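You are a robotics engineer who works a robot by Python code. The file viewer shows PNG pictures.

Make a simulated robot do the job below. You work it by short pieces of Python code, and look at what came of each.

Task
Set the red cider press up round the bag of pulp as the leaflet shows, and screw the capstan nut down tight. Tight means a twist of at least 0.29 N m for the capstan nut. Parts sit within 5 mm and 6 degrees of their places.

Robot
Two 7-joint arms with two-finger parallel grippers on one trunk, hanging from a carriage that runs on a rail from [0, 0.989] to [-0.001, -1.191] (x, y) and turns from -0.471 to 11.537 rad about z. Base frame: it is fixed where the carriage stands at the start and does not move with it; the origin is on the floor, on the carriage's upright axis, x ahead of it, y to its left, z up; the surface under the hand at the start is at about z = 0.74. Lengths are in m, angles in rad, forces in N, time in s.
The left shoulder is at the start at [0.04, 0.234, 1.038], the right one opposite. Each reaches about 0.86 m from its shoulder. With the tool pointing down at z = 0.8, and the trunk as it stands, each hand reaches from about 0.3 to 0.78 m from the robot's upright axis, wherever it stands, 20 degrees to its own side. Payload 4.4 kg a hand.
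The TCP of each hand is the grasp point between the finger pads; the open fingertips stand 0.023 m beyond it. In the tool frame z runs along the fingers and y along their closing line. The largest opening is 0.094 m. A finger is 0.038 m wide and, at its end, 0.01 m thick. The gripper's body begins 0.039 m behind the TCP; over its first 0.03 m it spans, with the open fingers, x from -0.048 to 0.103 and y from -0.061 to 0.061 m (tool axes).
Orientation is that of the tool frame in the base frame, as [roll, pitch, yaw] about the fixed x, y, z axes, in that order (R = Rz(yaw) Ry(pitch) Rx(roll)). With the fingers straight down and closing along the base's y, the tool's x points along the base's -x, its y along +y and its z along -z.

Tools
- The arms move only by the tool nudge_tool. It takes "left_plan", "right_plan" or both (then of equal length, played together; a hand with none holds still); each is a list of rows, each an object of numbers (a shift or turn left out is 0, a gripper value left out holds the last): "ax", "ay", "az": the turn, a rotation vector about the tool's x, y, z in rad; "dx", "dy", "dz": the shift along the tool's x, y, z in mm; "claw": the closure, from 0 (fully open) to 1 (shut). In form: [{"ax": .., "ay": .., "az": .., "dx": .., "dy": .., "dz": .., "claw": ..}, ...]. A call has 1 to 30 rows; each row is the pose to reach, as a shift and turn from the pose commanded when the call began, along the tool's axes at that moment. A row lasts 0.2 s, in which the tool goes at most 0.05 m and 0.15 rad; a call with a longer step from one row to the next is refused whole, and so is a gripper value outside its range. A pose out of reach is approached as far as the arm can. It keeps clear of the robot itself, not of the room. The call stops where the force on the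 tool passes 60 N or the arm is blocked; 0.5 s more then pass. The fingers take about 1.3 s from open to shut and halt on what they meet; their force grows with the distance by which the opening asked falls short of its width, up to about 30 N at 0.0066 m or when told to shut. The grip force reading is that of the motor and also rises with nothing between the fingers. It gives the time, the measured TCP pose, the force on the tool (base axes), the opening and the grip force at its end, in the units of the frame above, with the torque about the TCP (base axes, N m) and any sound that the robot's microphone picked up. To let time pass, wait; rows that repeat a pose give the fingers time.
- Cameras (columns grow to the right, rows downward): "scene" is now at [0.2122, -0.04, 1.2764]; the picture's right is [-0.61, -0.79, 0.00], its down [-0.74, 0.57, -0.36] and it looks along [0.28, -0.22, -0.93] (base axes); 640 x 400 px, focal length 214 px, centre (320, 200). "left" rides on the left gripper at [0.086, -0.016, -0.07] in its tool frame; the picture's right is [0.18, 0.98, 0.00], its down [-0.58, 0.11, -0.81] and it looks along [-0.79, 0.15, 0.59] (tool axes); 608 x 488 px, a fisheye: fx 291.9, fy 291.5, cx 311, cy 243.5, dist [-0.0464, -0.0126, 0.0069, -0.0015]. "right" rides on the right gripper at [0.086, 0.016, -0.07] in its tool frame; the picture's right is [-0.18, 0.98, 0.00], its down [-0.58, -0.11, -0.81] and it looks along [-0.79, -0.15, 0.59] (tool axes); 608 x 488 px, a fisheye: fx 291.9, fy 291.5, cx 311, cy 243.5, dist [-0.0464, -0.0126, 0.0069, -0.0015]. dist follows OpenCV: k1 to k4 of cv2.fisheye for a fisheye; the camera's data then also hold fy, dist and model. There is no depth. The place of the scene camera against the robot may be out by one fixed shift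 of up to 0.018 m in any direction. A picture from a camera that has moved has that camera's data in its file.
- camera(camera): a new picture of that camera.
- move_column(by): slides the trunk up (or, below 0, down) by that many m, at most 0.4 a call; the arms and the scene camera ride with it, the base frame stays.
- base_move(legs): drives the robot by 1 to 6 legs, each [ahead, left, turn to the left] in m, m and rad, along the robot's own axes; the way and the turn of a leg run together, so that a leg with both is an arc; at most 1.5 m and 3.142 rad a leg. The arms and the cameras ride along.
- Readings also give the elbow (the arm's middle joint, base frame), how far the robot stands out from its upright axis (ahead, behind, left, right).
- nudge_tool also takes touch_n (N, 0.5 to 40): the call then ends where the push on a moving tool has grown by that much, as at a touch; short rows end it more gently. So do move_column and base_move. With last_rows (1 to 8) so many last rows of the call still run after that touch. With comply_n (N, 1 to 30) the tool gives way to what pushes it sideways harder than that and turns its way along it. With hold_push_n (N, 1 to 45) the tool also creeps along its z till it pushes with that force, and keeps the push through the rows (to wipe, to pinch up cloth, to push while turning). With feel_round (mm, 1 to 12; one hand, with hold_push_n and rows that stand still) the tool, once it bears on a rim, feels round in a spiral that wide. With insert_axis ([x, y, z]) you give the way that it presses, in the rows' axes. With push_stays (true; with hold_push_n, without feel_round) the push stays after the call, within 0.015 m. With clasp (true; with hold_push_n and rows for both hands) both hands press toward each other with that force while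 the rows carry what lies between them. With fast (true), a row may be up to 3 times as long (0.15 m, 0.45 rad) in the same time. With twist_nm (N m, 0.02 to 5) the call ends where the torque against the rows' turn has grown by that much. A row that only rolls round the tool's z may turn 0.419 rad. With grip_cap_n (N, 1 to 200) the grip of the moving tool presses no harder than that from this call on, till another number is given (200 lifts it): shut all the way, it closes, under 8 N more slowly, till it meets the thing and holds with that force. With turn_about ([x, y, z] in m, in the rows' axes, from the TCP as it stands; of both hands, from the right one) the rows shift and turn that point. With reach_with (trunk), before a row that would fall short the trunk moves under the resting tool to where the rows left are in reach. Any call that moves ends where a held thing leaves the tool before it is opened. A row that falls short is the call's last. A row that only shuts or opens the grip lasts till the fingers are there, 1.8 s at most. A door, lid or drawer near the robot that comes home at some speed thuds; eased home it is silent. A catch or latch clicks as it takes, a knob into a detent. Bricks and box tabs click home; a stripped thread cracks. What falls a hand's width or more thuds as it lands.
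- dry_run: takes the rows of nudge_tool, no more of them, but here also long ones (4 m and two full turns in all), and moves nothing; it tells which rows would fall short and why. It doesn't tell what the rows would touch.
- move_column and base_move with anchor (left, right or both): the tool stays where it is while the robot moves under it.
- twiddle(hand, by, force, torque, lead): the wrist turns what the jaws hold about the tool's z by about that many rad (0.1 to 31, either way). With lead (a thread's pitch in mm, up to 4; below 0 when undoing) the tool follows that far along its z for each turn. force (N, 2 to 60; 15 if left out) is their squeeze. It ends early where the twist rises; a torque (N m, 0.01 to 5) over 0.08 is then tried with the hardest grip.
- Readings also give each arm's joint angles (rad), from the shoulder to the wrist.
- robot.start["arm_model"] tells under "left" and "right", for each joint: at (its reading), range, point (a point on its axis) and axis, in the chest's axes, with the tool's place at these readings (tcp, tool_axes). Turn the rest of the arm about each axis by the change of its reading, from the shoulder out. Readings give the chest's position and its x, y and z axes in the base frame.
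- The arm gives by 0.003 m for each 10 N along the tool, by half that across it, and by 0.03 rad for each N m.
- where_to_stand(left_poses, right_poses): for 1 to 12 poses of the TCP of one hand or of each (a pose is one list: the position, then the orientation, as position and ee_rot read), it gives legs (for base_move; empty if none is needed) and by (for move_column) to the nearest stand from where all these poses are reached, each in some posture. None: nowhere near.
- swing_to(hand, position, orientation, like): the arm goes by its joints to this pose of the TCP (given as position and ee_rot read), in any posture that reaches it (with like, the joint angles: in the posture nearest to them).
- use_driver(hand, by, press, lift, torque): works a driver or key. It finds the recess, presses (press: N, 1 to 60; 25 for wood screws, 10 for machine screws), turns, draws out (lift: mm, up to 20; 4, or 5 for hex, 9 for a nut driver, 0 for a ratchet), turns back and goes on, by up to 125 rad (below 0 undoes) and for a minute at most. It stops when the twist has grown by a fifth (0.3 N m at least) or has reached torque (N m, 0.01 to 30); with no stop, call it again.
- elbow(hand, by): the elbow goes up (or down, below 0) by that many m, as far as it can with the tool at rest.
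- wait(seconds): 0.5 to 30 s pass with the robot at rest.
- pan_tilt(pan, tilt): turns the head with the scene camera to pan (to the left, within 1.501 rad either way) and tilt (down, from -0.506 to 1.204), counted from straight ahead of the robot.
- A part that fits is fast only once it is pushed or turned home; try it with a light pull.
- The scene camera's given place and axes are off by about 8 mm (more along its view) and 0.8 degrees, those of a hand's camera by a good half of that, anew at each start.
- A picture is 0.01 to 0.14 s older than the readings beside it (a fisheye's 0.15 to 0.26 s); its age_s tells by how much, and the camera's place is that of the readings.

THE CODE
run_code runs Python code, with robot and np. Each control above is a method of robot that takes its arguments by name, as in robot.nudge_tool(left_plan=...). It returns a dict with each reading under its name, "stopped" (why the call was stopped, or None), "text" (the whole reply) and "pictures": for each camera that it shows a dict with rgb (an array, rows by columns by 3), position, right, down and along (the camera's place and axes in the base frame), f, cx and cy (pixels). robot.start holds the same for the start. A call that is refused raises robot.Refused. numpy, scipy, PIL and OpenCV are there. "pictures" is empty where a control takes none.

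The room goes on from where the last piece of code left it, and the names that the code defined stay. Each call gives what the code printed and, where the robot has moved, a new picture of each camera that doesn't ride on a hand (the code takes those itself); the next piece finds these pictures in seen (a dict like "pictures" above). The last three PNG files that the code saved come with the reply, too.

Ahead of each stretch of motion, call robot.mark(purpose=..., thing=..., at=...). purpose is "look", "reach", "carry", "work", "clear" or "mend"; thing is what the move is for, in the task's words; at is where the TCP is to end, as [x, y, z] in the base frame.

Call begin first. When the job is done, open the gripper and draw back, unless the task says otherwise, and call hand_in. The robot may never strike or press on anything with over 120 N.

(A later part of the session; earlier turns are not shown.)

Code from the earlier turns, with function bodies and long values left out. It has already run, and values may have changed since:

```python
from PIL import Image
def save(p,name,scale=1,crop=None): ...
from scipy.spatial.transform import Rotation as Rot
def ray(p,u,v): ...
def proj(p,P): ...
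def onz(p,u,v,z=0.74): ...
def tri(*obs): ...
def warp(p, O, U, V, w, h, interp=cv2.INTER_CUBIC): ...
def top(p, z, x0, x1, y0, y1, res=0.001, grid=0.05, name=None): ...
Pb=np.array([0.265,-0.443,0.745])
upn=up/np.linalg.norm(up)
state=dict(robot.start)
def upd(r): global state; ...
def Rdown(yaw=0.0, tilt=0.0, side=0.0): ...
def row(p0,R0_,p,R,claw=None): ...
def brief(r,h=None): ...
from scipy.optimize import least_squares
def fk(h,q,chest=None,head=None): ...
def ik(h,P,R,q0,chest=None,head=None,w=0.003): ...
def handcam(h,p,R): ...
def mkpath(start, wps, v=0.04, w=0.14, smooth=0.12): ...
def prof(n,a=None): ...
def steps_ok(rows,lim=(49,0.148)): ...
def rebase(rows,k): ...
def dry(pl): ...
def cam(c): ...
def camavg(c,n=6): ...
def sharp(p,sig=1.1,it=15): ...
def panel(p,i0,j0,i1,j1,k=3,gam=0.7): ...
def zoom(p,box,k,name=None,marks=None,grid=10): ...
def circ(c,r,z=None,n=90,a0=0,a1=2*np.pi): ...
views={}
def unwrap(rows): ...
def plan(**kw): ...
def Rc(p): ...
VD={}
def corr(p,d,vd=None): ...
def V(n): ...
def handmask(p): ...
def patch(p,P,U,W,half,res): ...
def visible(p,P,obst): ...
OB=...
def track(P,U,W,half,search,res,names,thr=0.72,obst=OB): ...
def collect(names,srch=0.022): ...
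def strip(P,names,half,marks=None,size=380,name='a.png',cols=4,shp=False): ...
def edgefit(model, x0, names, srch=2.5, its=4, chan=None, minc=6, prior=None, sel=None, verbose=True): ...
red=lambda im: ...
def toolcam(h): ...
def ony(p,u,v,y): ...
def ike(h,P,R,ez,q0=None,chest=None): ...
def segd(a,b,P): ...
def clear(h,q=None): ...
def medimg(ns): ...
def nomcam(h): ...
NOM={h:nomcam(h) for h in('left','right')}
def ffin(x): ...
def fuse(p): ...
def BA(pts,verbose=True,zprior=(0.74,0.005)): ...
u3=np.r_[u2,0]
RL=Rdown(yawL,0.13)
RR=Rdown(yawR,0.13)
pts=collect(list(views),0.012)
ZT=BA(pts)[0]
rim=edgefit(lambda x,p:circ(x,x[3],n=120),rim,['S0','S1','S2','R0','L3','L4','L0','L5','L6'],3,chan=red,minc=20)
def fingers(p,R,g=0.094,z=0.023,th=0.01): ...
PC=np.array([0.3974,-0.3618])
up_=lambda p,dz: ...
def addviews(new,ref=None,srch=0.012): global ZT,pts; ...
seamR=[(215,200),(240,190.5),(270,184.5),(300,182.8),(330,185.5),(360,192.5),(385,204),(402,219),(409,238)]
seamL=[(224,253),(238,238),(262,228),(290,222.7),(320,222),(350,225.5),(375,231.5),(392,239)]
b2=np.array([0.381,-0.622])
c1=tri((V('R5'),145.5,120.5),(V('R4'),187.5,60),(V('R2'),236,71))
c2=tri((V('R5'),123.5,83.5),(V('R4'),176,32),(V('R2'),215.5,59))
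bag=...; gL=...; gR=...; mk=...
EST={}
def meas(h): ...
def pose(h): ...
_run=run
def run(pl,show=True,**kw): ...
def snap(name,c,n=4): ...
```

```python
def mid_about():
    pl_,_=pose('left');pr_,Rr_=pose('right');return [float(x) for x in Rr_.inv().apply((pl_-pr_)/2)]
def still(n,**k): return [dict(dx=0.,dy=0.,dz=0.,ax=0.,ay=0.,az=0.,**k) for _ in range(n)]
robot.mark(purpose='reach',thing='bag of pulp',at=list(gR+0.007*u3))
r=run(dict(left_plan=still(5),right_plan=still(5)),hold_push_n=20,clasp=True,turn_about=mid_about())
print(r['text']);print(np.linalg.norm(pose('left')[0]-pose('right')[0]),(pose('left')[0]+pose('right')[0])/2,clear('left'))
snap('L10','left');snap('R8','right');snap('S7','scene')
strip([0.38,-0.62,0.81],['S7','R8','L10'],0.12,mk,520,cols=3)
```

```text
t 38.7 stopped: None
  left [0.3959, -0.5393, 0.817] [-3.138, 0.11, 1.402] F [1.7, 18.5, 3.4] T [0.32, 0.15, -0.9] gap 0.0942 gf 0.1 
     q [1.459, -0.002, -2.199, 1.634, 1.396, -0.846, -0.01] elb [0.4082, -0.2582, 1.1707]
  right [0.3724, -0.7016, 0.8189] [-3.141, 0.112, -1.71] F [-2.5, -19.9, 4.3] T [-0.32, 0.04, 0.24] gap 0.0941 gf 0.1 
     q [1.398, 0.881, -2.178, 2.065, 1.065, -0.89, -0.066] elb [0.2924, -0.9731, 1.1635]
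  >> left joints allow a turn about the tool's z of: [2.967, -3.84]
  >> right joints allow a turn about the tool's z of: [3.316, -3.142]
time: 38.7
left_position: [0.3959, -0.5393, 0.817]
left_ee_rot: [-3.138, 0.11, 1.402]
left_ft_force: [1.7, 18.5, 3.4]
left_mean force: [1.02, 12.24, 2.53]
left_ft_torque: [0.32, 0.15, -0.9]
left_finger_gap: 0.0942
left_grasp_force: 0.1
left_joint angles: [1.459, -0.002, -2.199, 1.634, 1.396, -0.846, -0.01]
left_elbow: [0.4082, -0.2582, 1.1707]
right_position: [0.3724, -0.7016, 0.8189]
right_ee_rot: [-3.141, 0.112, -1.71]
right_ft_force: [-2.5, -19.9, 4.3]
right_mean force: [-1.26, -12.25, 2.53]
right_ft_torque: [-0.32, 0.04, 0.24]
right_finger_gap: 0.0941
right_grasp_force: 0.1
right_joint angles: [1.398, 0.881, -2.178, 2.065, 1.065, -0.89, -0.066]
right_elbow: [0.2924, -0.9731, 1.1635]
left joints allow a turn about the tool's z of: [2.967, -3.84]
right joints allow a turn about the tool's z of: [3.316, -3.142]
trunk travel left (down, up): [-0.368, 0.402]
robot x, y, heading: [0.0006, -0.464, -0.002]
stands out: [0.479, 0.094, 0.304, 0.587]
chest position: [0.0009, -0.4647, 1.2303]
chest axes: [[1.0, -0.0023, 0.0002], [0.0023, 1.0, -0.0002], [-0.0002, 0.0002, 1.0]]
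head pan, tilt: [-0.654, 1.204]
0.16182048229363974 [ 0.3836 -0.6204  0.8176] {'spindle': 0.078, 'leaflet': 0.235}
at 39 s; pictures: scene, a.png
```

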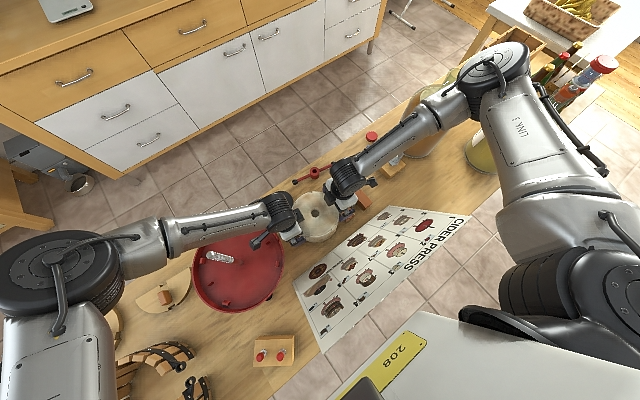

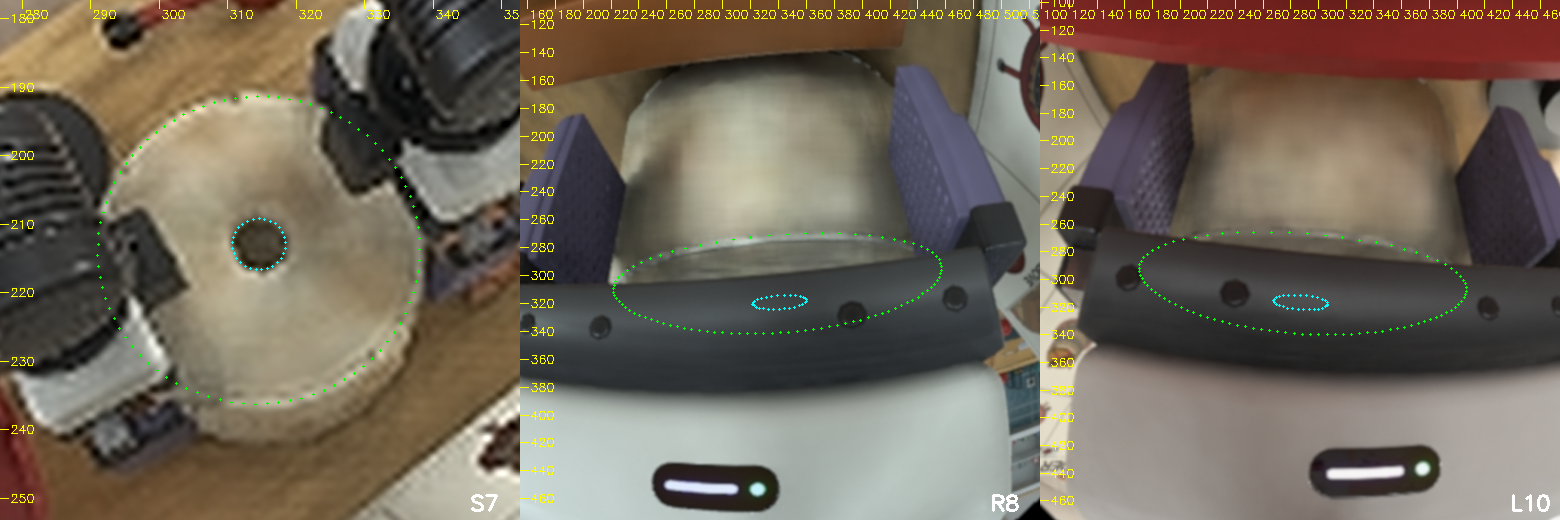

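```python
def clasp_rows(wps,v=0.03,n=None):
    f,N,T=mkpath((np.zeros(3),Rot.identity()),[(w,Rot.identity()) for w in wps],v)
    n=n or int(np.ceil(N+1.5));S=prof(n)
    return {h+'_plan':[row(np.zeros(3),R,f(s)[0],R) for s in S] for h,R in(('left',RL),('right',RR))}
def cstate():
    pl_,pr_=pose('left')[0],pose('right')[0];print('mid',(pl_+pr_)/2,'diff',pl_-pr_,'Fsum',np.add(state['left_ft_force'],state['right_ft_force']));return (pl_+pr_)/2
m0=cstate()
robot.mark(purpose='carry',thing='bag of pulp',at=list(np.r_[PC,1.09]-0.081*u3))
r=run(clasp_rows([[0,0,0.05]],0.018),hold_push_n=24,clasp=True,turn_about=mid_about());m1=cstate()
snap('L11','left');snap('R9','right');snap('S8','scene')
c=np.r_[bag,0.8303]+m1-m0
mk=[circ(c,0.072),circ(c,0.012,n=30),circ(c,0.072,c[2]-0.084)]
strip(c-[0,0,0.03],['S8','R9','L11'],0.12,mk,520,cols=3)
```

```text
mid [ 0.3836 -0.6204  0.8176] diff [ 0.0249  0.1599 -0.0026] Fsum [-0.8 -1.4  7.7]
t 40.2 stopped: None
  left [0.3921, -0.5393, 0.8622] [3.137, 0.094, 1.392] F [-0.4, 24.2, -7.5] T [0.59, -0.4, -1.16] gap 0.0942 gf 0.5 
     q [1.541, 0.019, -2.149, 1.724, 1.429, -0.911, 0.012] elb [0.415, -0.2514, 1.2034]
  right [0.3699, -0.697, 0.8638] [3.132, 0.095, -1.702] F [0.5, -23.6, -6.8] T [-0.57, 0.33, 0.5] gap 0.0941 gf 0.3 
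     q [1.487, 0.92, -2.152, 2.152, 1.154, -0.979, -0.093] elb [0.2849, -0.98, 1.1902]
  >> left joints allow a turn about the tool's z of: [2.967, -3.84]
  >> right joints allow a turn about the tool's z of: [3.142, -3.142]
mid [ 0.381  -0.619   0.8627] diff [ 0.0228  0.1586 -0.002 ] Fsum [  0.1   0.6 -14.3]
at 40 s; pictures: scene, a.png
```

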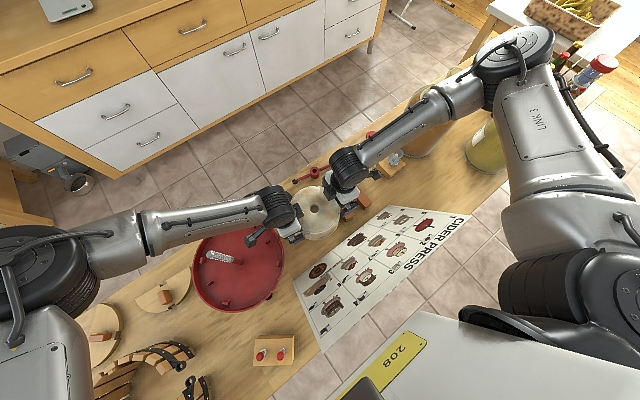

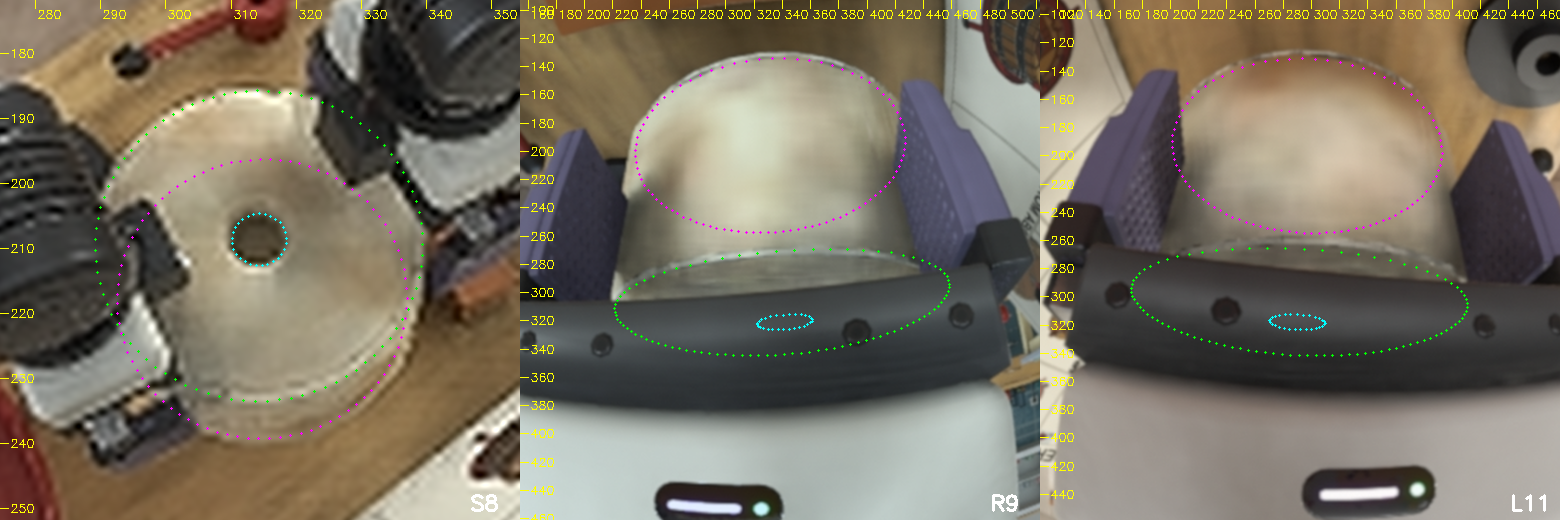

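```python
d=np.r_[PC-c[:2],0]
pl=clasp_rows([[0,0,0.12],d*0.2+[0,0,0.205],d*0.55+[0,0,0.236],d+[0,0,0.234]],0.026)
if dry(pl):
    r=run(pl,hold_push_n=27,clasp=True,turn_about=mid_about());m2=cstate()
    snap('L12','left');snap('R10','right');snap('S9','scene')
    c2=c+m2-m1-[0,0,0.002];print(c2)
    mk=[circ(c2,0.072),circ(c2,0.012,n=30),circ(c2,0.072,c2[2]-0.084),np.array([[PC[0],PC[1],z] for z in np.linspace(0.8,1.0,21)]),circ(rim,0.131,n=200)]
    strip(c2-[0,0,0.06],['S9'],0.2,mk,900,cols=1)
    Image.fromarray(np.hstack([zoom(V('R10'),(180,0,480,310),2.6,None,mk,20),zoom(V('L12'),(150,0,450,310),2.6,None,mk,20)])).save('b.png')
```

```text
19 rows: every row is in reach
t 44.6 stopped: None
  left [0.4081, -0.3112, 1.1012] [-3.141, 0.128, 1.428] F [-0.4, -0.8, -0.3] T [-0.03, 0.02, -0.01] gap 0.0942 gf 0.1 
     q [1.89, 0.801, -1.845, 2.194, 1.775, -1.288, -0.372] elb [0.3111, 0.0173, 1.3095]
  right [0.395, -0.4108, 1.1008] [-3.14, 0.128, -1.717] F [0.4, -0.5, -0.3] T [-0.02, 0.0, 0.03] gap 0.0941 gf 0.1 
     q [1.796, 0.23, -1.71, 1.962, 1.707, -1.286, 0.283] elb [0.4048, -0.7561, 1.3109]
  >> left joints allow a turn about the tool's z of: [2.618, -2.618]
  >> right joints allow a turn about the tool's z of: [2.618, -2.967]
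  >> heard: thud
mid [ 0.4013 -0.3616  1.1006] diff [ 0.0147  0.0991 -0.0003] Fsum [ 0.  -1.3 -0.6]
[ 0.399  -0.3618  1.1113]
at 45 s; pictures: scene, a.png, b.png
```

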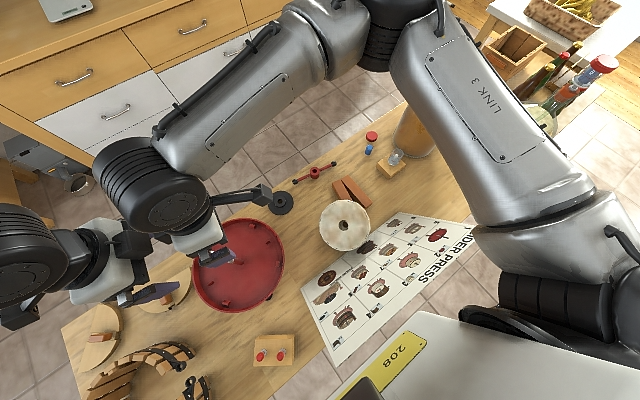

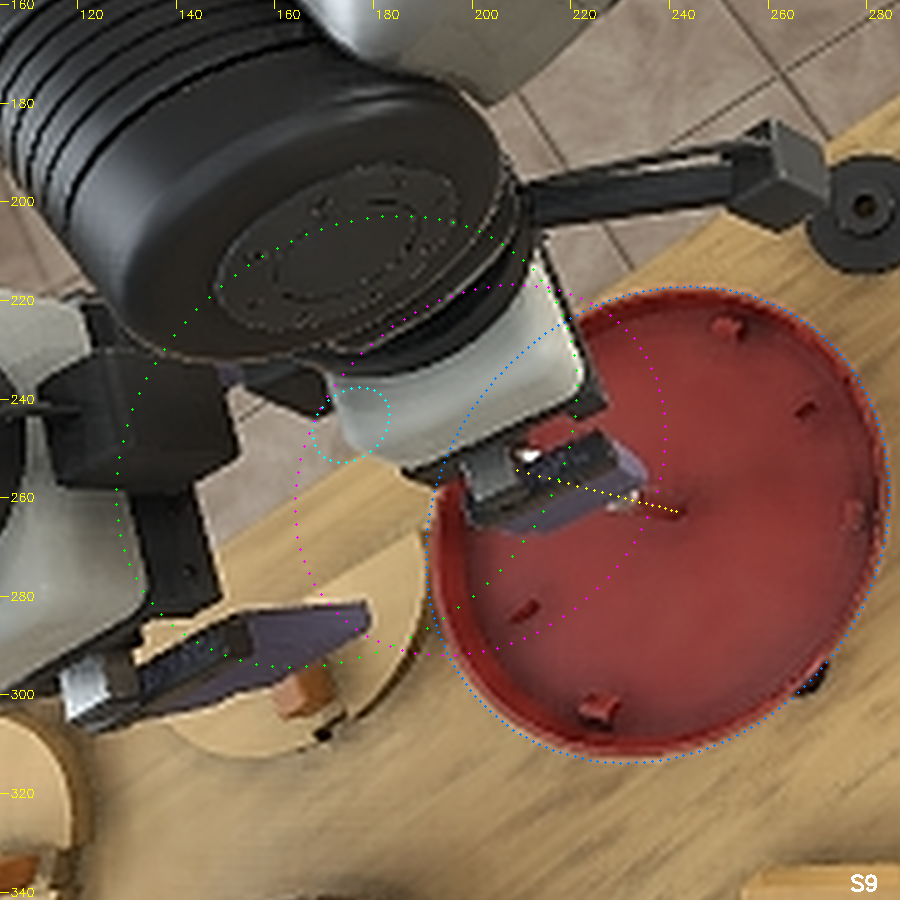

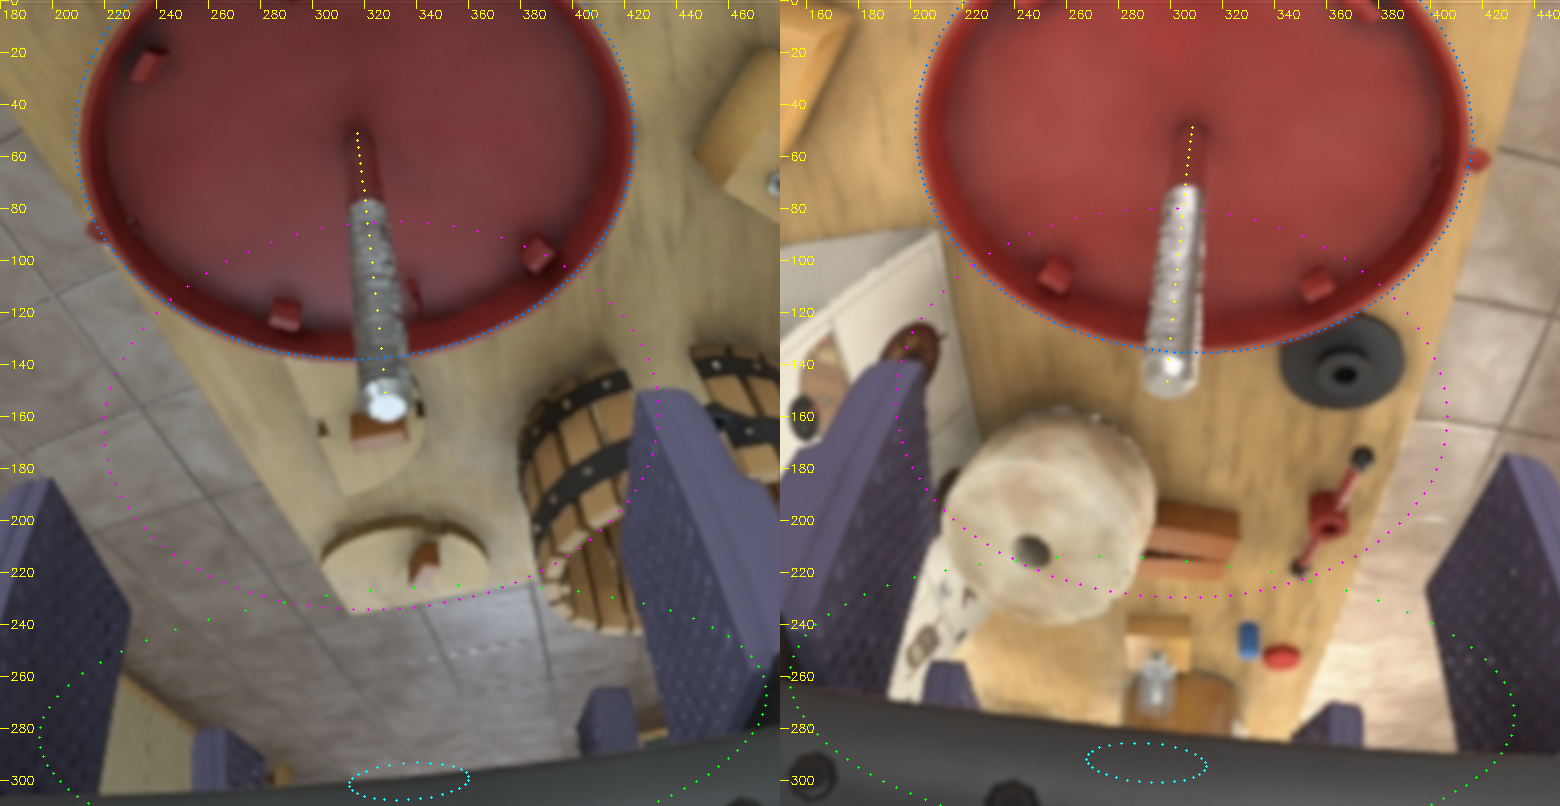

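```python
a=top(V('S3'),ZT,-0.02,0.6,-1.1,-0.2,0.0012);b=top(V('S9'),ZT,-0.02,0.6,-1.1,-0.2,0.0012)
Image.fromarray(np.hstack([a,b])).save('a.png')
zoom(V('S9'),(290,160,480,370),6,'b.png')
zoom(sharp(V('L12')),(130,70,390,290),5,'c.png')
print(r['text'])
```

```text
time: 44.6
left_position: [0.4081, -0.3112, 1.1012]
left_ee_rot: [-3.141, 0.128, 1.428]
left_ft_force: [-0.4, -0.8, -0.3]
left_ft_torque: [-0.03, 0.02, -0.01]
left_finger_gap: 0.0942
left_grasp_force: 0.1
left_joint angles: [1.89, 0.801, -1.845, 2.194, 1.775, -1.288, -0.372]
left_elbow: [0.3111, 0.0173, 1.3095]
right_position: [0.395, -0.4108, 1.1008]
right_ee_rot: [-3.14, 0.128, -1.717]
right_ft_force: [0.4, -0.5, -0.3]
right_ft_torque: [-0.02, 0.0, 0.03]
right_finger_gap: 0.0941
right_grasp_force: 0.1
right_joint angles: [1.796, 0.23, -1.71, 1.962, 1.707, -1.286, 0.283]
right_elbow: [0.4048, -0.7561, 1.3109]
left joints allow a turn about the tool's z of: [2.618, -2.618]
right joints allow a turn about the tool's z of: [2.618, -2.967]
trunk travel left (down, up): [-0.368, 0.402]
robot x, y, heading: [0.0006, -0.464, -0.002]
stands out: [0.475, 0.094, 0.556, 0.353]
chest position: [-0.0004, -0.4653, 1.2297]
chest axes: [[1.0, -0.0023, 0.0], [0.0023, 1.0, 0.0], [0.0, 0.0, 1.0]]
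head pan, tilt: [-0.654, 1.204]
heard: thud
at 45 s; pictures: a.png, b.png, c.png
```

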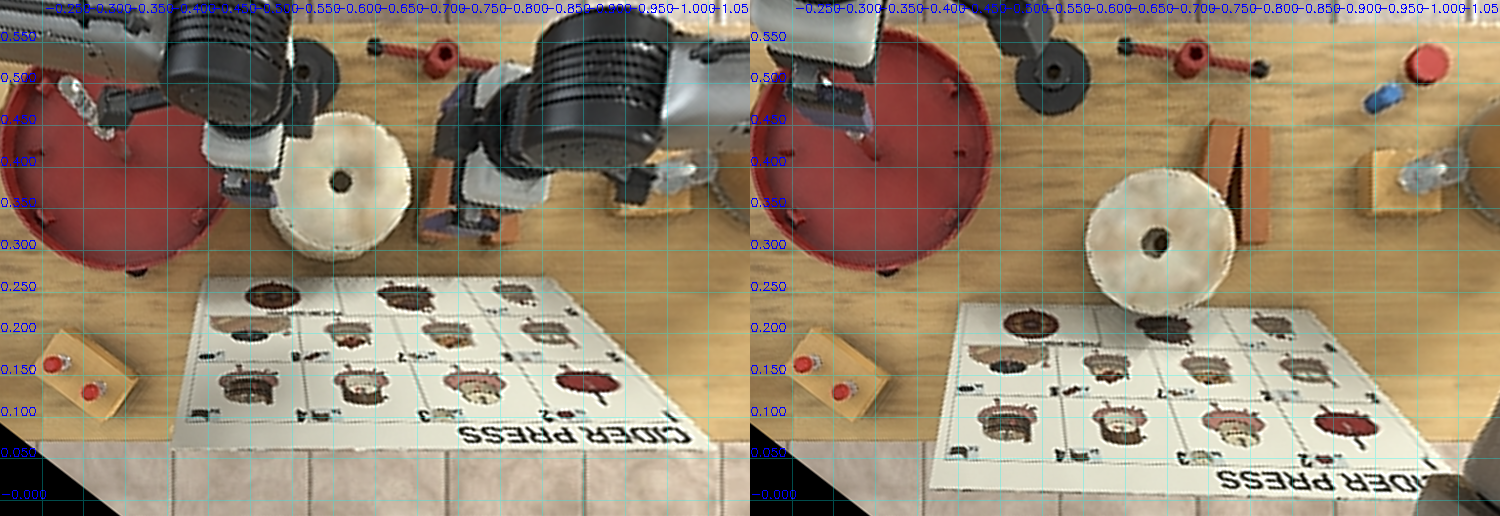

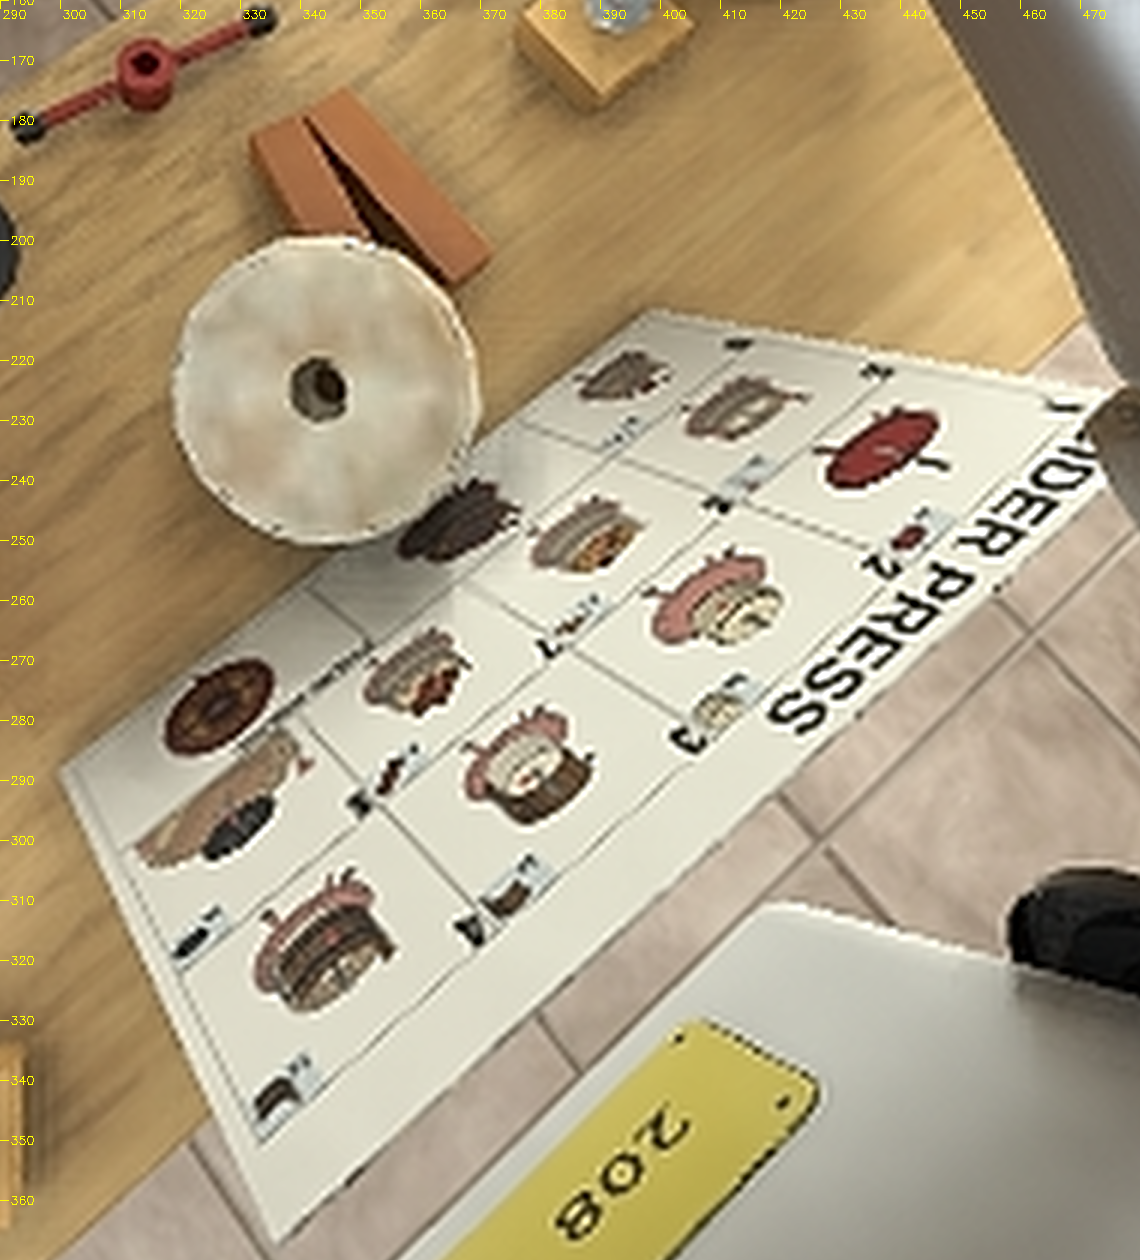

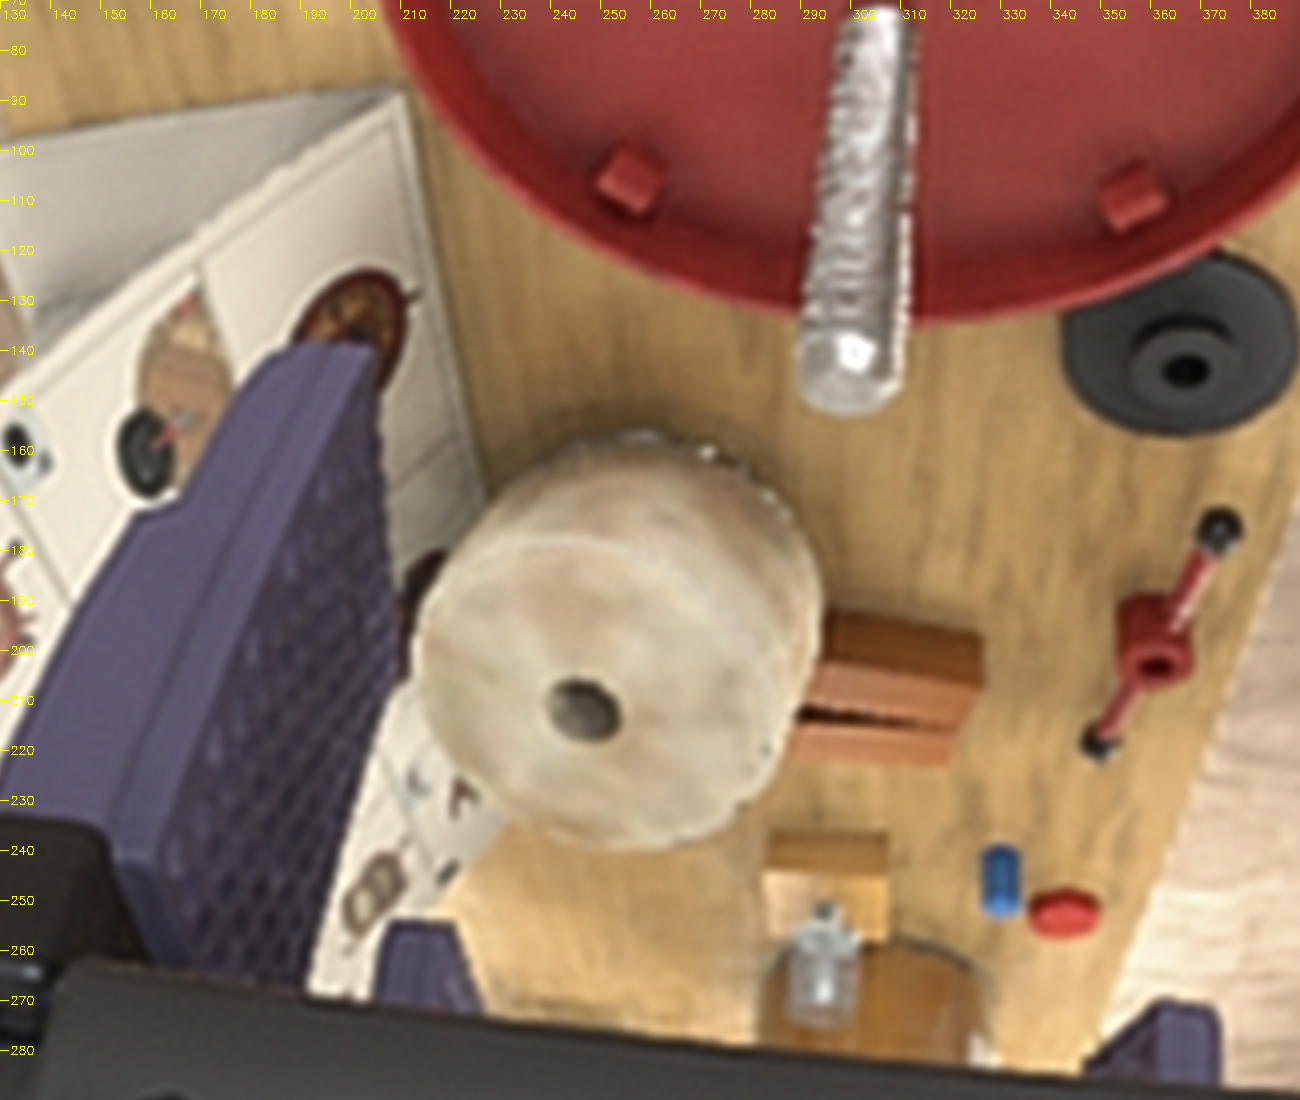

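```python
OB[1]=((0.32,-0.63),0.13,0.7,0.87)
LEAF_OLD=[n for n in views if n not in('S9','L12','R10')]
def collect2(names,leafnames,srch=0.012,tablefree=None):
    pts=[];ex,ey=np.eye(3)[:2]
    for a in np.arange(0.035,0.28,0.04):
        for y in np.arange(-0.85,-0.46,0.045):
            P=Pb+upn*a;P[1]=y;o=track(P,ey,upn,0.028,srch,0.001,leafnames)
            if o: pts.append([P,'leaf',o])
    for x in np.arange(0.10,0.56,0.03):
        for y in np.arange(-0.92,0.16,0.03):
            if x<0.30 and y<-0.41: continue
            if x>0.28 and y<-0.5 and x<0.48 and y>-0.83: continue
            if x>0.43 and (y>-0.22 or -0.85<y<-0.48): continue
            P=np.array([x,y,ZT]);o=track(P,ex,ey,0.028,srch,0.001,names,0.7)
            if o: pts.append([P,'table',o])
    for x in np.arange(0.8,1.5,0.1):
        for y in np.arange(-1.4,0.6,0.1):
            P=np.array([x,y,0.]);o=track(P,ex,ey,0.14,0.06,0.004,names,0.8,[])
            if o: pts.append([P,'floor',o])
    return pts
print(tri((V('S9'),342.9,225),(V('L12'),247,212)))
def tcirc(x,r,dz=0,n=90):
    R=Rot.from_rotvec([x[3],x[4],0]);return np.array(x[:3])+R.apply(circ([0,0,dz],r,n=n))
x0=np.r_[tri((V('S9'),342.9,225),(V('L12'),247,212))[0],-0.2,-0.1]
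EP={'S9':[(318.7,225),(321,212),(331,202),(344,199.3),(357,202.5),(366,212),(370.3,225),(366,238),(357,247),(345,250.8),(331,247),(321.5,238)],'L12':[(212.5,200),(219,186),(232,178.5),(247,176.8),(262,180),(218,220),(232,233.5),(254,240),(272,235),(284,224)]}
def f(x):
    R=Rot.from_rotvec([x[3],x[4],0]);nz=R.apply([0,0,1]);r=[]
    for n,E in EP.items():
        p=V(n)
        for u,v in E:
            d=ray(p,u,v);X=p['position']+d*((x[:3]-p['position'])@nz)/(d@nz);r.append(np.linalg.norm(X-x[:3])-x[5])
    r+=list((proj(V('S9'),x[:3])-[342.9,225])*0.002)+list((proj(V('L12'),x[:3])-[247,212])*0.001)
    return np.array(r)
s=least_squares(f,np.r_[x0,0.073]);print(s.x,s.fun.round(4));bt=s.x
Rb=Rot.from_rotvec([bt[3],bt[4],0]);print('normal',Rb.apply([0,0,1]),'centre',bt[:3]-0.045*Rb.apply([0,0,1]),'low',tcirc(bt,0.072,-0.088)[:,2].min())
def face(n,c,R): return warp(V(n),c+R.apply([0.085,0.085,0]),R.apply([0,-0.00033,0]),R.apply([-0.00033,0,0]),515,515)
enh=lambda im:np.clip((im.astype(float)-im[150:350,150:350].mean((0,1)))*3+150,0,255).astype(np.uint8)
I_=Rot.identity();c0=np.array([0.3629,-0.5967,0.8303])
Image.fromarray(np.vstack([np.hstack([enh(face('S2',c0,I_)),enh(face('R2',c0,I_)),enh(face('L4',c0,I_))]),np.hstack([enh(face('S9',bt[:3],Rb)),enh(face('L12',bt[:3],Rb)),enh(face('S5',np.r_[bag,0.8303],I_))])])).save('a.png')
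strip(bt[:3],['S9','L12'],0.12,[tcirc(bt,0.072),tcirc(bt,0.072,-0.086)],700,'b.png',2)
```

```text
(array([ 0.2947, -0.6588,  0.8539]), [0.0007, 0.0007])
[ 0.2963 -0.6626  0.8473 -0.2988 -0.0465  0.0748] [-0.0011  0.0019  0.0018 -0.0001  0.0012  0.0001  0.0019 -0.0006 -0.0008  0.0001 -0.0003  0.0012 -0.0006  0.0002 -0.0002 -0.0002  0.0003 -0.0014  0.0006
  0.0014 -0.0028 -0.0026  0.0009 -0.0008  0.002  -0.0015]
normal [-0.0458  0.2943  0.9546] centre [ 0.2984 -0.6758  0.8044] low 0.7418779361909733
at 45 s; pictures: a.png, b.png
```

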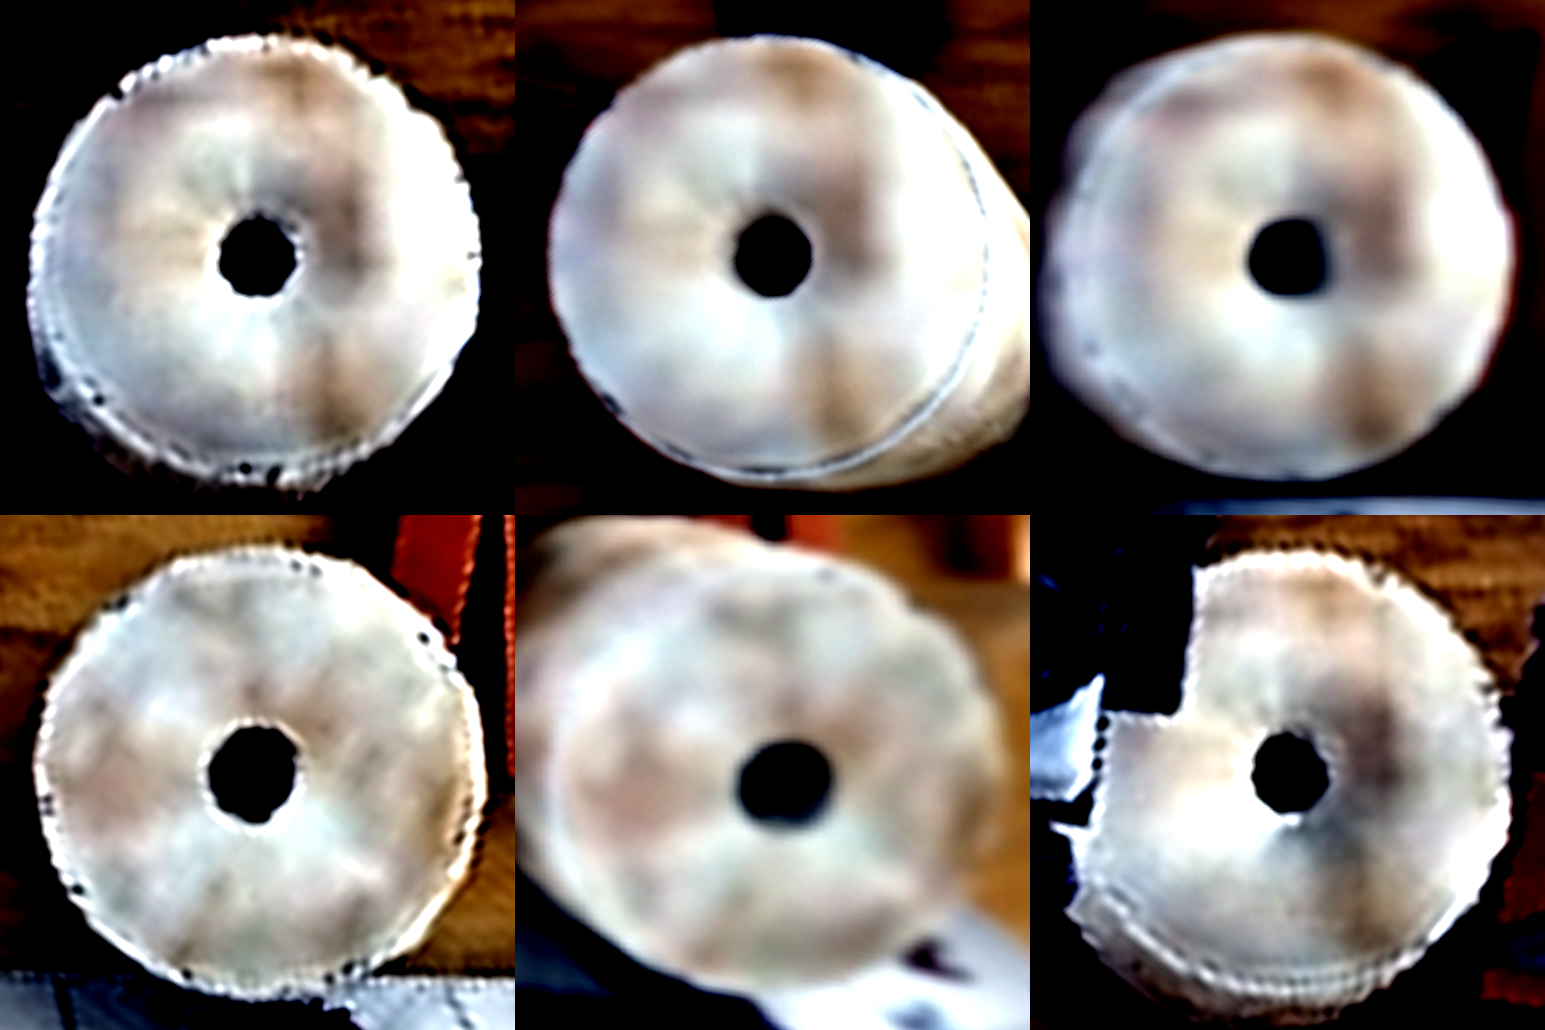

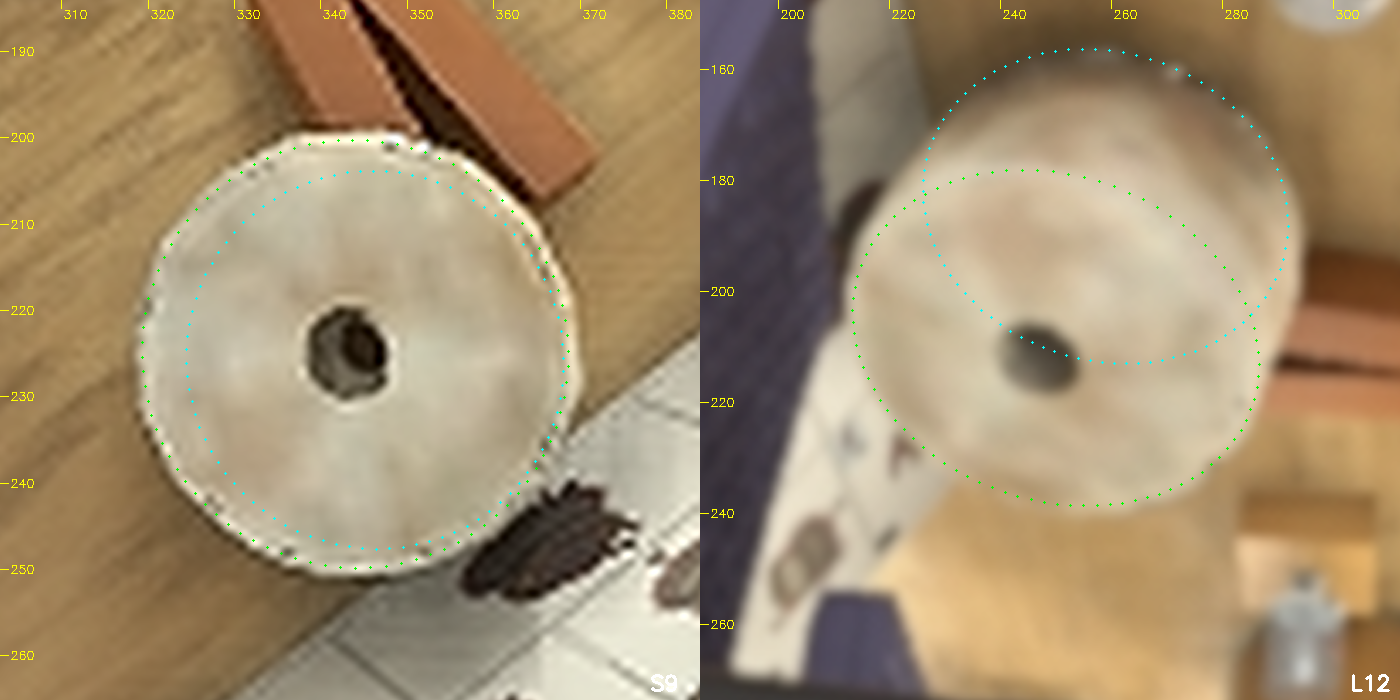

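```python
RHO=0.059
def cpose(h,C,Rb_,al,rho=RHO,psi=0.0,zc=0.0):
    s=1 if h=='left' else -1
    R=Rot.from_euler('z',psi)*Rdown(-s*np.pi/2,al);sg=1 if al<=np.pi/2 else -1
    k=np.array([-sg*0.018,0,0.0227]);p=np.array([0,s*rho,sg*0.018+zc])-R.apply(k)
    return np.array(C)+Rb_.apply(p),Rb_*R
def bagframe(n):
    n=np.array(n)/np.linalg.norm(n);yw=np.arctan2(-n[0],n[1]);return Rot.from_euler('z',yw)*Rot.from_euler('x',-np.arccos(n[2])),yw
nb=Rb.apply([0,0,1]);Cb=bt[:3]-0.043*nb;Rb0,yb=bagframe(nb);print(Cb,yb,Rb0.apply([0,0,1]))
print('airlock top',tri((V('S9'),392,157),(V('L12'),294.5,272)),tri((V('S1'),468,95),(V('R0'),75,190)))
LF=np.array([[0.075+0.157*s,y,1.006-0.26*s] for y in np.linspace(-0.9,-0.455,20) for s in np.linspace(0,1,8)])
Rz=lambda a:Rot.from_euler('z',a);Ry=lambda a:Rot.from_euler('y',a);Rx=lambda a:Rot.from_euler('x',a)
CF=np.array([0.315,-0.68,0.93]);YF=0.12
for sg in(1,-1):
  seq=[(Cb,Rb0,0.14,0.35),(CF,Rz(YF),0.4,0.4),(CF,Rz(YF),1.0,1.0),(CF,Rz(YF),np.pi/2,np.pi/2)]+[(CF,Rz(YF)*Ry(sg*a),np.pi/2,np.pi/2) for a in(1,2,np.pi)]+[(C_,Rz(YF)*Ry(sg*np.pi),2.33,2.33) for C_ in(CF+[0,0,0.05],[0.34,-0.62,1.06],np.r_[PC,1.065],np.r_[PC,0.851])]
  for h in('left','right'):
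    q=None;print(sg,h)
    for C_,R_,aL,aR in seq:
        p,R=cpose(h,C_,R_,aL if h=='left' else aR);q,e=ike(h,p,R,1.2,q);pt=fk(h,q)[2];print('  ',q.round(2),round(e,4),pt[3].round(2),pt[5].round(2),clear(h,q))
```

```text
[ 0.2983 -0.6752  0.8063] 0.1545198815569201 [-0.0458  0.2943  0.9546]
airlock top (array([ 0.3773, -0.9391,  0.8474]), [0.0027, 0.0027]) (array([ 0.4192, -1.0503,  0.7585]), [0.0223, 0.0223])
1 left
   [ 1.55 -0.21 -2.41  1.91  0.58 -0.6   1.34] 0.0 [ 0.4  -0.33  1.2 ] [ 0.27 -0.52  0.97] {'spindle': 0.113, 'leaflet': 0.15}
   [ 1.52  0.05 -1.89  2.07  1.1  -0.99  0.71] 0.0 [ 0.41 -0.24  1.2 ] [ 0.3  -0.53  1.11] {'spindle': 0.158, 'leaflet': 0.246}
   [ 1.54  0.14 -2.2   2.15 -0.11 -0.59  1.63] 0.0 [ 0.41 -0.21  1.2 ] [ 0.29 -0.46  1.03] {'spindle': 0.103, 'leaflet': 0.196}
   [ 1.52 -0.07 -2.57  1.98 -1.13 -1.15  2.53] 0.0001 [ 0.41 -0.28  1.19] [ 0.29 -0.44  0.93] {'spindle': 0.058, 'leaflet': 0.142}
   [ 0.9   0.38 -1.8   1.98 -1.19 -0.32  3.  ] 0.0023 [ 0.32 -0.12  1.  ] [ 0.28 -0.44  0.93] {'spindle': 0.097, 'leaflet': 0.142}
   [ 0.63  0.4  -1.5   1.98 -0.35 -0.08  3.  ] 0.001 [ 0.25 -0.11  0.94] [ 0.29 -0.44  0.93] {'spindle': 0.113, 'leaflet': 0.143}
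   [ 0.54  0.39 -1.4   1.97  0.74 -0.09  3.  ] 0.0013 [ 0.23 -0.12  0.93] [ 0.29 -0.44  0.93] {'spindle': 0.118, 'leaflet': 0.143}
   [ 0.39  0.01 -0.92  2.22  0.62 -1.6   3.  ] 0.0006 [ 0.2  -0.25  0.89] [ 0.29 -0.48  1.11] {'spindle': 0.138, 'leaflet': 0.166}
   [ 0.48 -0.06 -0.65  2.34  0.8  -1.9   3.  ] 0.0006 [ 0.23 -0.27  0.91] [ 0.32 -0.42  1.19] {'spindle': 0.117, 'leaflet': 0.198}
   [ 1.32  1.24 -1.4   2.31  1.84 -0.84  2.62] 0.0 [0.19 0.11 1.2 ] [ 0.37 -0.16  1.2 ] {'spindle': 0.285, 'leaflet': 0.319}
   [ 1.52  0.97 -2.33  2.04  2.11 -0.17  2.  ] 0.0 [0.27 0.07 1.2 ] [ 0.37 -0.16  0.98] {'spindle': 0.205, 'leaflet': 0.319}
1 right
   [ 1.52  1.07 -2.28  2.31  1.01 -1.01 -0.34] 0.0 [ 0.24 -1.02  1.2 ] [ 0.31 -0.75  1.02] {'spindle': 0.4, 'leaflet': 0.212}
   [ 1.3   1.4  -1.7   2.32  1.58 -1.04 -0.86] 0.0 [ 0.13 -1.06  1.2 ] [ 0.33 -0.83  1.11] {'spindle': 0.482, 'leaflet': 0.21}
   [ 1.3   1.43 -1.91  2.07  2.45 -0.82 -1.76] 0.0 [ 0.11 -1.07  1.2 ] [ 0.34 -0.9   1.03] {'spindle': 0.542, 'leaflet': 0.209}
   [ 0.29  1.26 -0.95  1.82  2.86 -1.18 -2.12] 0.0004 [ 0.1  -1.05  1.1 ] [ 0.34 -0.92  0.93] {'spindle': 0.542, 'leaflet': 0.143}
   [ 0.29  1.26 -0.95  1.82  2.86 -1.18 -1.12] 0.0004 [ 0.1  -1.05  1.1 ] [ 0.34 -0.92  0.93] {'spindle': 0.542, 'leaflet': 0.143}
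   [ 0.29  1.26 -0.95  1.82  2.86 -1.18 -0.12] 0.0004 [ 0.1  -1.05  1.1 ] [ 0.34 -0.92  0.93] {'spindle': 0.542, 'leaflet': 0.143}
   [ 0.29  1.26 -0.95  1.82  2.86 -1.18  1.02] 0.0004 [ 0.1  -1.05  1.1 ] [ 0.34 -0.92  0.93] {'spindle': 0.542, 'leaflet': 0.143}
   [ 0.72  1.5  -1.07  2.21  2.12 -0.96  1.83] 0.0 [ 0.09 -1.07  1.2 ] [ 0.34 -0.88  1.11] {'spindle': 0.537, 'leaflet': 0.208}
   [ 1.19  1.37 -1.28  2.29  2.11 -1.02  2.17] 0.0 [ 0.14 -1.06  1.2 ] [ 0.36 -0.82  1.19] {'spindle': 0.501, 'leaflet': 0.207}
   [ 1.48  0.6  -1.56  2.09  1.69 -0.78  2.85] 0.0 [ 0.36 -0.89  1.2 ] [ 0.42 -0.57  1.2 ] {'spindle': 0.285, 'leaflet': 0.219}
   [ 1.54  0.36 -2.29  1.84  2.1  -0.1   2.27] 0.0 [ 0.4  -0.81  1.2 ] [ 0.42 -0.57  0.98] {'spindle': 0.205, 'leaflet': 0.222}
-1 left
   [ 1.55 -0.21 -2.41  1.91  0.58 -0.6   1.34] 0.0 [ 0.4  -0.33  1.2 ] [ 0.27 -0.52  0.97] {'spindle': 0.113, 'leaflet': 0.15}
   [ 1.52  0.05 -1.89  2.07  1.1  -0.99  0.71] 0.0 [ 0.41 -0.24  1.2 ] [ 0.3  -0.53  1.11] {'spindle': 0.158, 'leaflet': 0.246}
   [ 1.54  0.14 -2.2   2.15 -0.11 -0.59  1.63] 0.0 [ 0.41 -0.21  1.2 ] [ 0.29 -0.46  1.03] {'spindle': 0.103, 'leaflet': 0.196}
   [ 1.52 -0.07 -2.57  1.98 -1.13 -1.15  2.53] 0.0001 [ 0.41 -0.28  1.19] [ 0.29 -0.44  0.93] {'spindle': 0.058, 'leaflet': 0.142}
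   [ 1.52 -0.07 -2.57  1.98 -1.13 -1.15  1.53] 0.0001 [ 0.41 -0.28  1.19] [ 0.29 -0.44  0.93] {'spindle': 0.058, 'leaflet': 0.142}
   [ 1.52 -0.07 -2.57  1.98 -1.13 -1.15  0.53] 0.0001 [ 0.41 -0.28  1.19] [ 0.29 -0.44  0.93] {'spindle': 0.058, 'leaflet': 0.142}
   [ 1.52 -0.07 -2.57  1.98 -1.13 -1.15 -0.61] 0.0001 [ 0.41 -0.28  1.19] [ 0.29 -0.44  0.93] {'spindle': 0.058, 'leaflet': 0.142}
   [ 1.52  0.2  -1.92  2.22  0.63 -0.73 -2.15] 0.0 [ 0.41 -0.19  1.2 ] [ 0.29 -0.48  1.11] {'spindle': 0.151, 'leaflet': 0.24}
   [ 1.49  0.45 -1.63  2.34  1.03 -0.84 -2.53] 0.0 [ 0.39 -0.1   1.2 ] [ 0.32 -0.42  1.19] {'spindle': 0.202, 'leaflet': 0.306}
   [ 2.27  1.   -2.57  2.44  1.29 -0.26 -3.  ] 0.0452 [0.22 0.08 1.35] [ 0.34 -0.19  1.19] {'spindle': 0.265, 'leaflet': 0.319}
   [ 1.59  0.93 -2.43  2.04 -0.7   0.12 -1.44] 0.0001 [0.28 0.06 1.21] [ 0.37 -0.16  0.98] {'spindle': 0.205, 'leaflet': 0.319}
-1 right
   [ 1.52  1.07 -2.28  2.31  1.01 -1.01 -0.34] 0.0 [ 0.24 -1.02  1.2 ] [ 0.31 -0.75  1.02] {'spindle': 0.4, 'leaflet': 0.212}
   [ 1.3   1.4  -1.7   2.32  1.58 -1.04 -0.86] 0.0 [ 0.13 -1.06  1.2 ] [ 0.33 -0.83  1.11] {'spindle': 0.482, 'leaflet': 0.21}
   [ 1.3   1.43 -1.91  2.07  2.45 -0.82 -1.76] 0.0 [ 0.11 -1.07  1.2 ] [ 0.34 -0.9   1.03] {'spindle': 0.542, 'leaflet': 0.209}
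   [ 0.29  1.26 -0.95  1.82  2.86 -1.18 -2.12] 0.0004 [ 0.1  -1.05  1.1 ] [ 0.34 -0.92  0.93] {'spindle': 0.542, 'leaflet': 0.143}
   [ 0.07  1.19 -0.65  1.82  2.74 -1.22 -3.  ] 0.0006 [ 0.08 -1.04  1.07] [ 0.34 -0.92  0.93] {'spindle': 0.542, 'leaflet': 0.123}
   [-0.05  0.21  0.47  1.89  1.98 -2.01 -3.  ] 0.0412 [ 0.05 -0.79  0.87] [ 0.34 -0.92  0.95] {'spindle': 0.523, 'leaflet': 0.022}
   [ 0.11 -0.01  0.73  2.14  2.2  -2.01 -3.  ] 0.2162 [ 0.1  -0.72  0.86] [ 0.3  -0.91  1.03] {'spindle': 0.459, 'leaflet': 0.006}
   [ 0.32  0.67  0.03  2.51  1.74 -2.01 -3.  ] 0.1705 [ 0.16 -0.93  0.96] [ 0.3  -0.79  1.22] {'spindle': 0.485, 'leaflet': 0.054}
   [ 0.54  0.56 -0.02  2.47  1.82 -2.01 -3.  ] 0.1166 [ 0.23 -0.9   0.97] [ 0.32 -0.77  1.26] {'spindle': 0.487, 'leaflet': 0.099}
   [ 1.48  0.6  -1.57  2.09 -1.45  0.78 -0.29] 0.0 [ 0.36 -0.89  1.2 ] [ 0.42 -0.57  1.2 ] {'spindle': 0.285, 'leaflet': 0.22}
   [ 1.54  0.36 -2.29  1.84 -1.04  0.1  -0.87] 0.0 [ 0.4  -0.81  1.2 ] [ 0.42 -0.57  0.98] {'spindle': 0.205, 'leaflet': 0.222}
at 45 s; pictures: none, as the robot has not moved
```

```python
Image.fromarray(np.hstack([zoom(V('S4'),(400,10,640,190),3.6,None,None,20),zoom(V('S1'),(440,0,640,180),3.6,None,None,20)])).save('a.png')
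Image.fromarray(np.hstack([zoom(V('S2'),(400,10,640,190),3.6,None,None,20),zoom(V('L3'),(220,200,400,290),4,None,None,20).repeat(1,0)[:0].reshape(648,0,3) if False else zoom(V('L4'),(200,140,380,320),3.6,None,None,20)])).save('b.png')
```

```text
at 45 s; pictures: a.png, b.png
```

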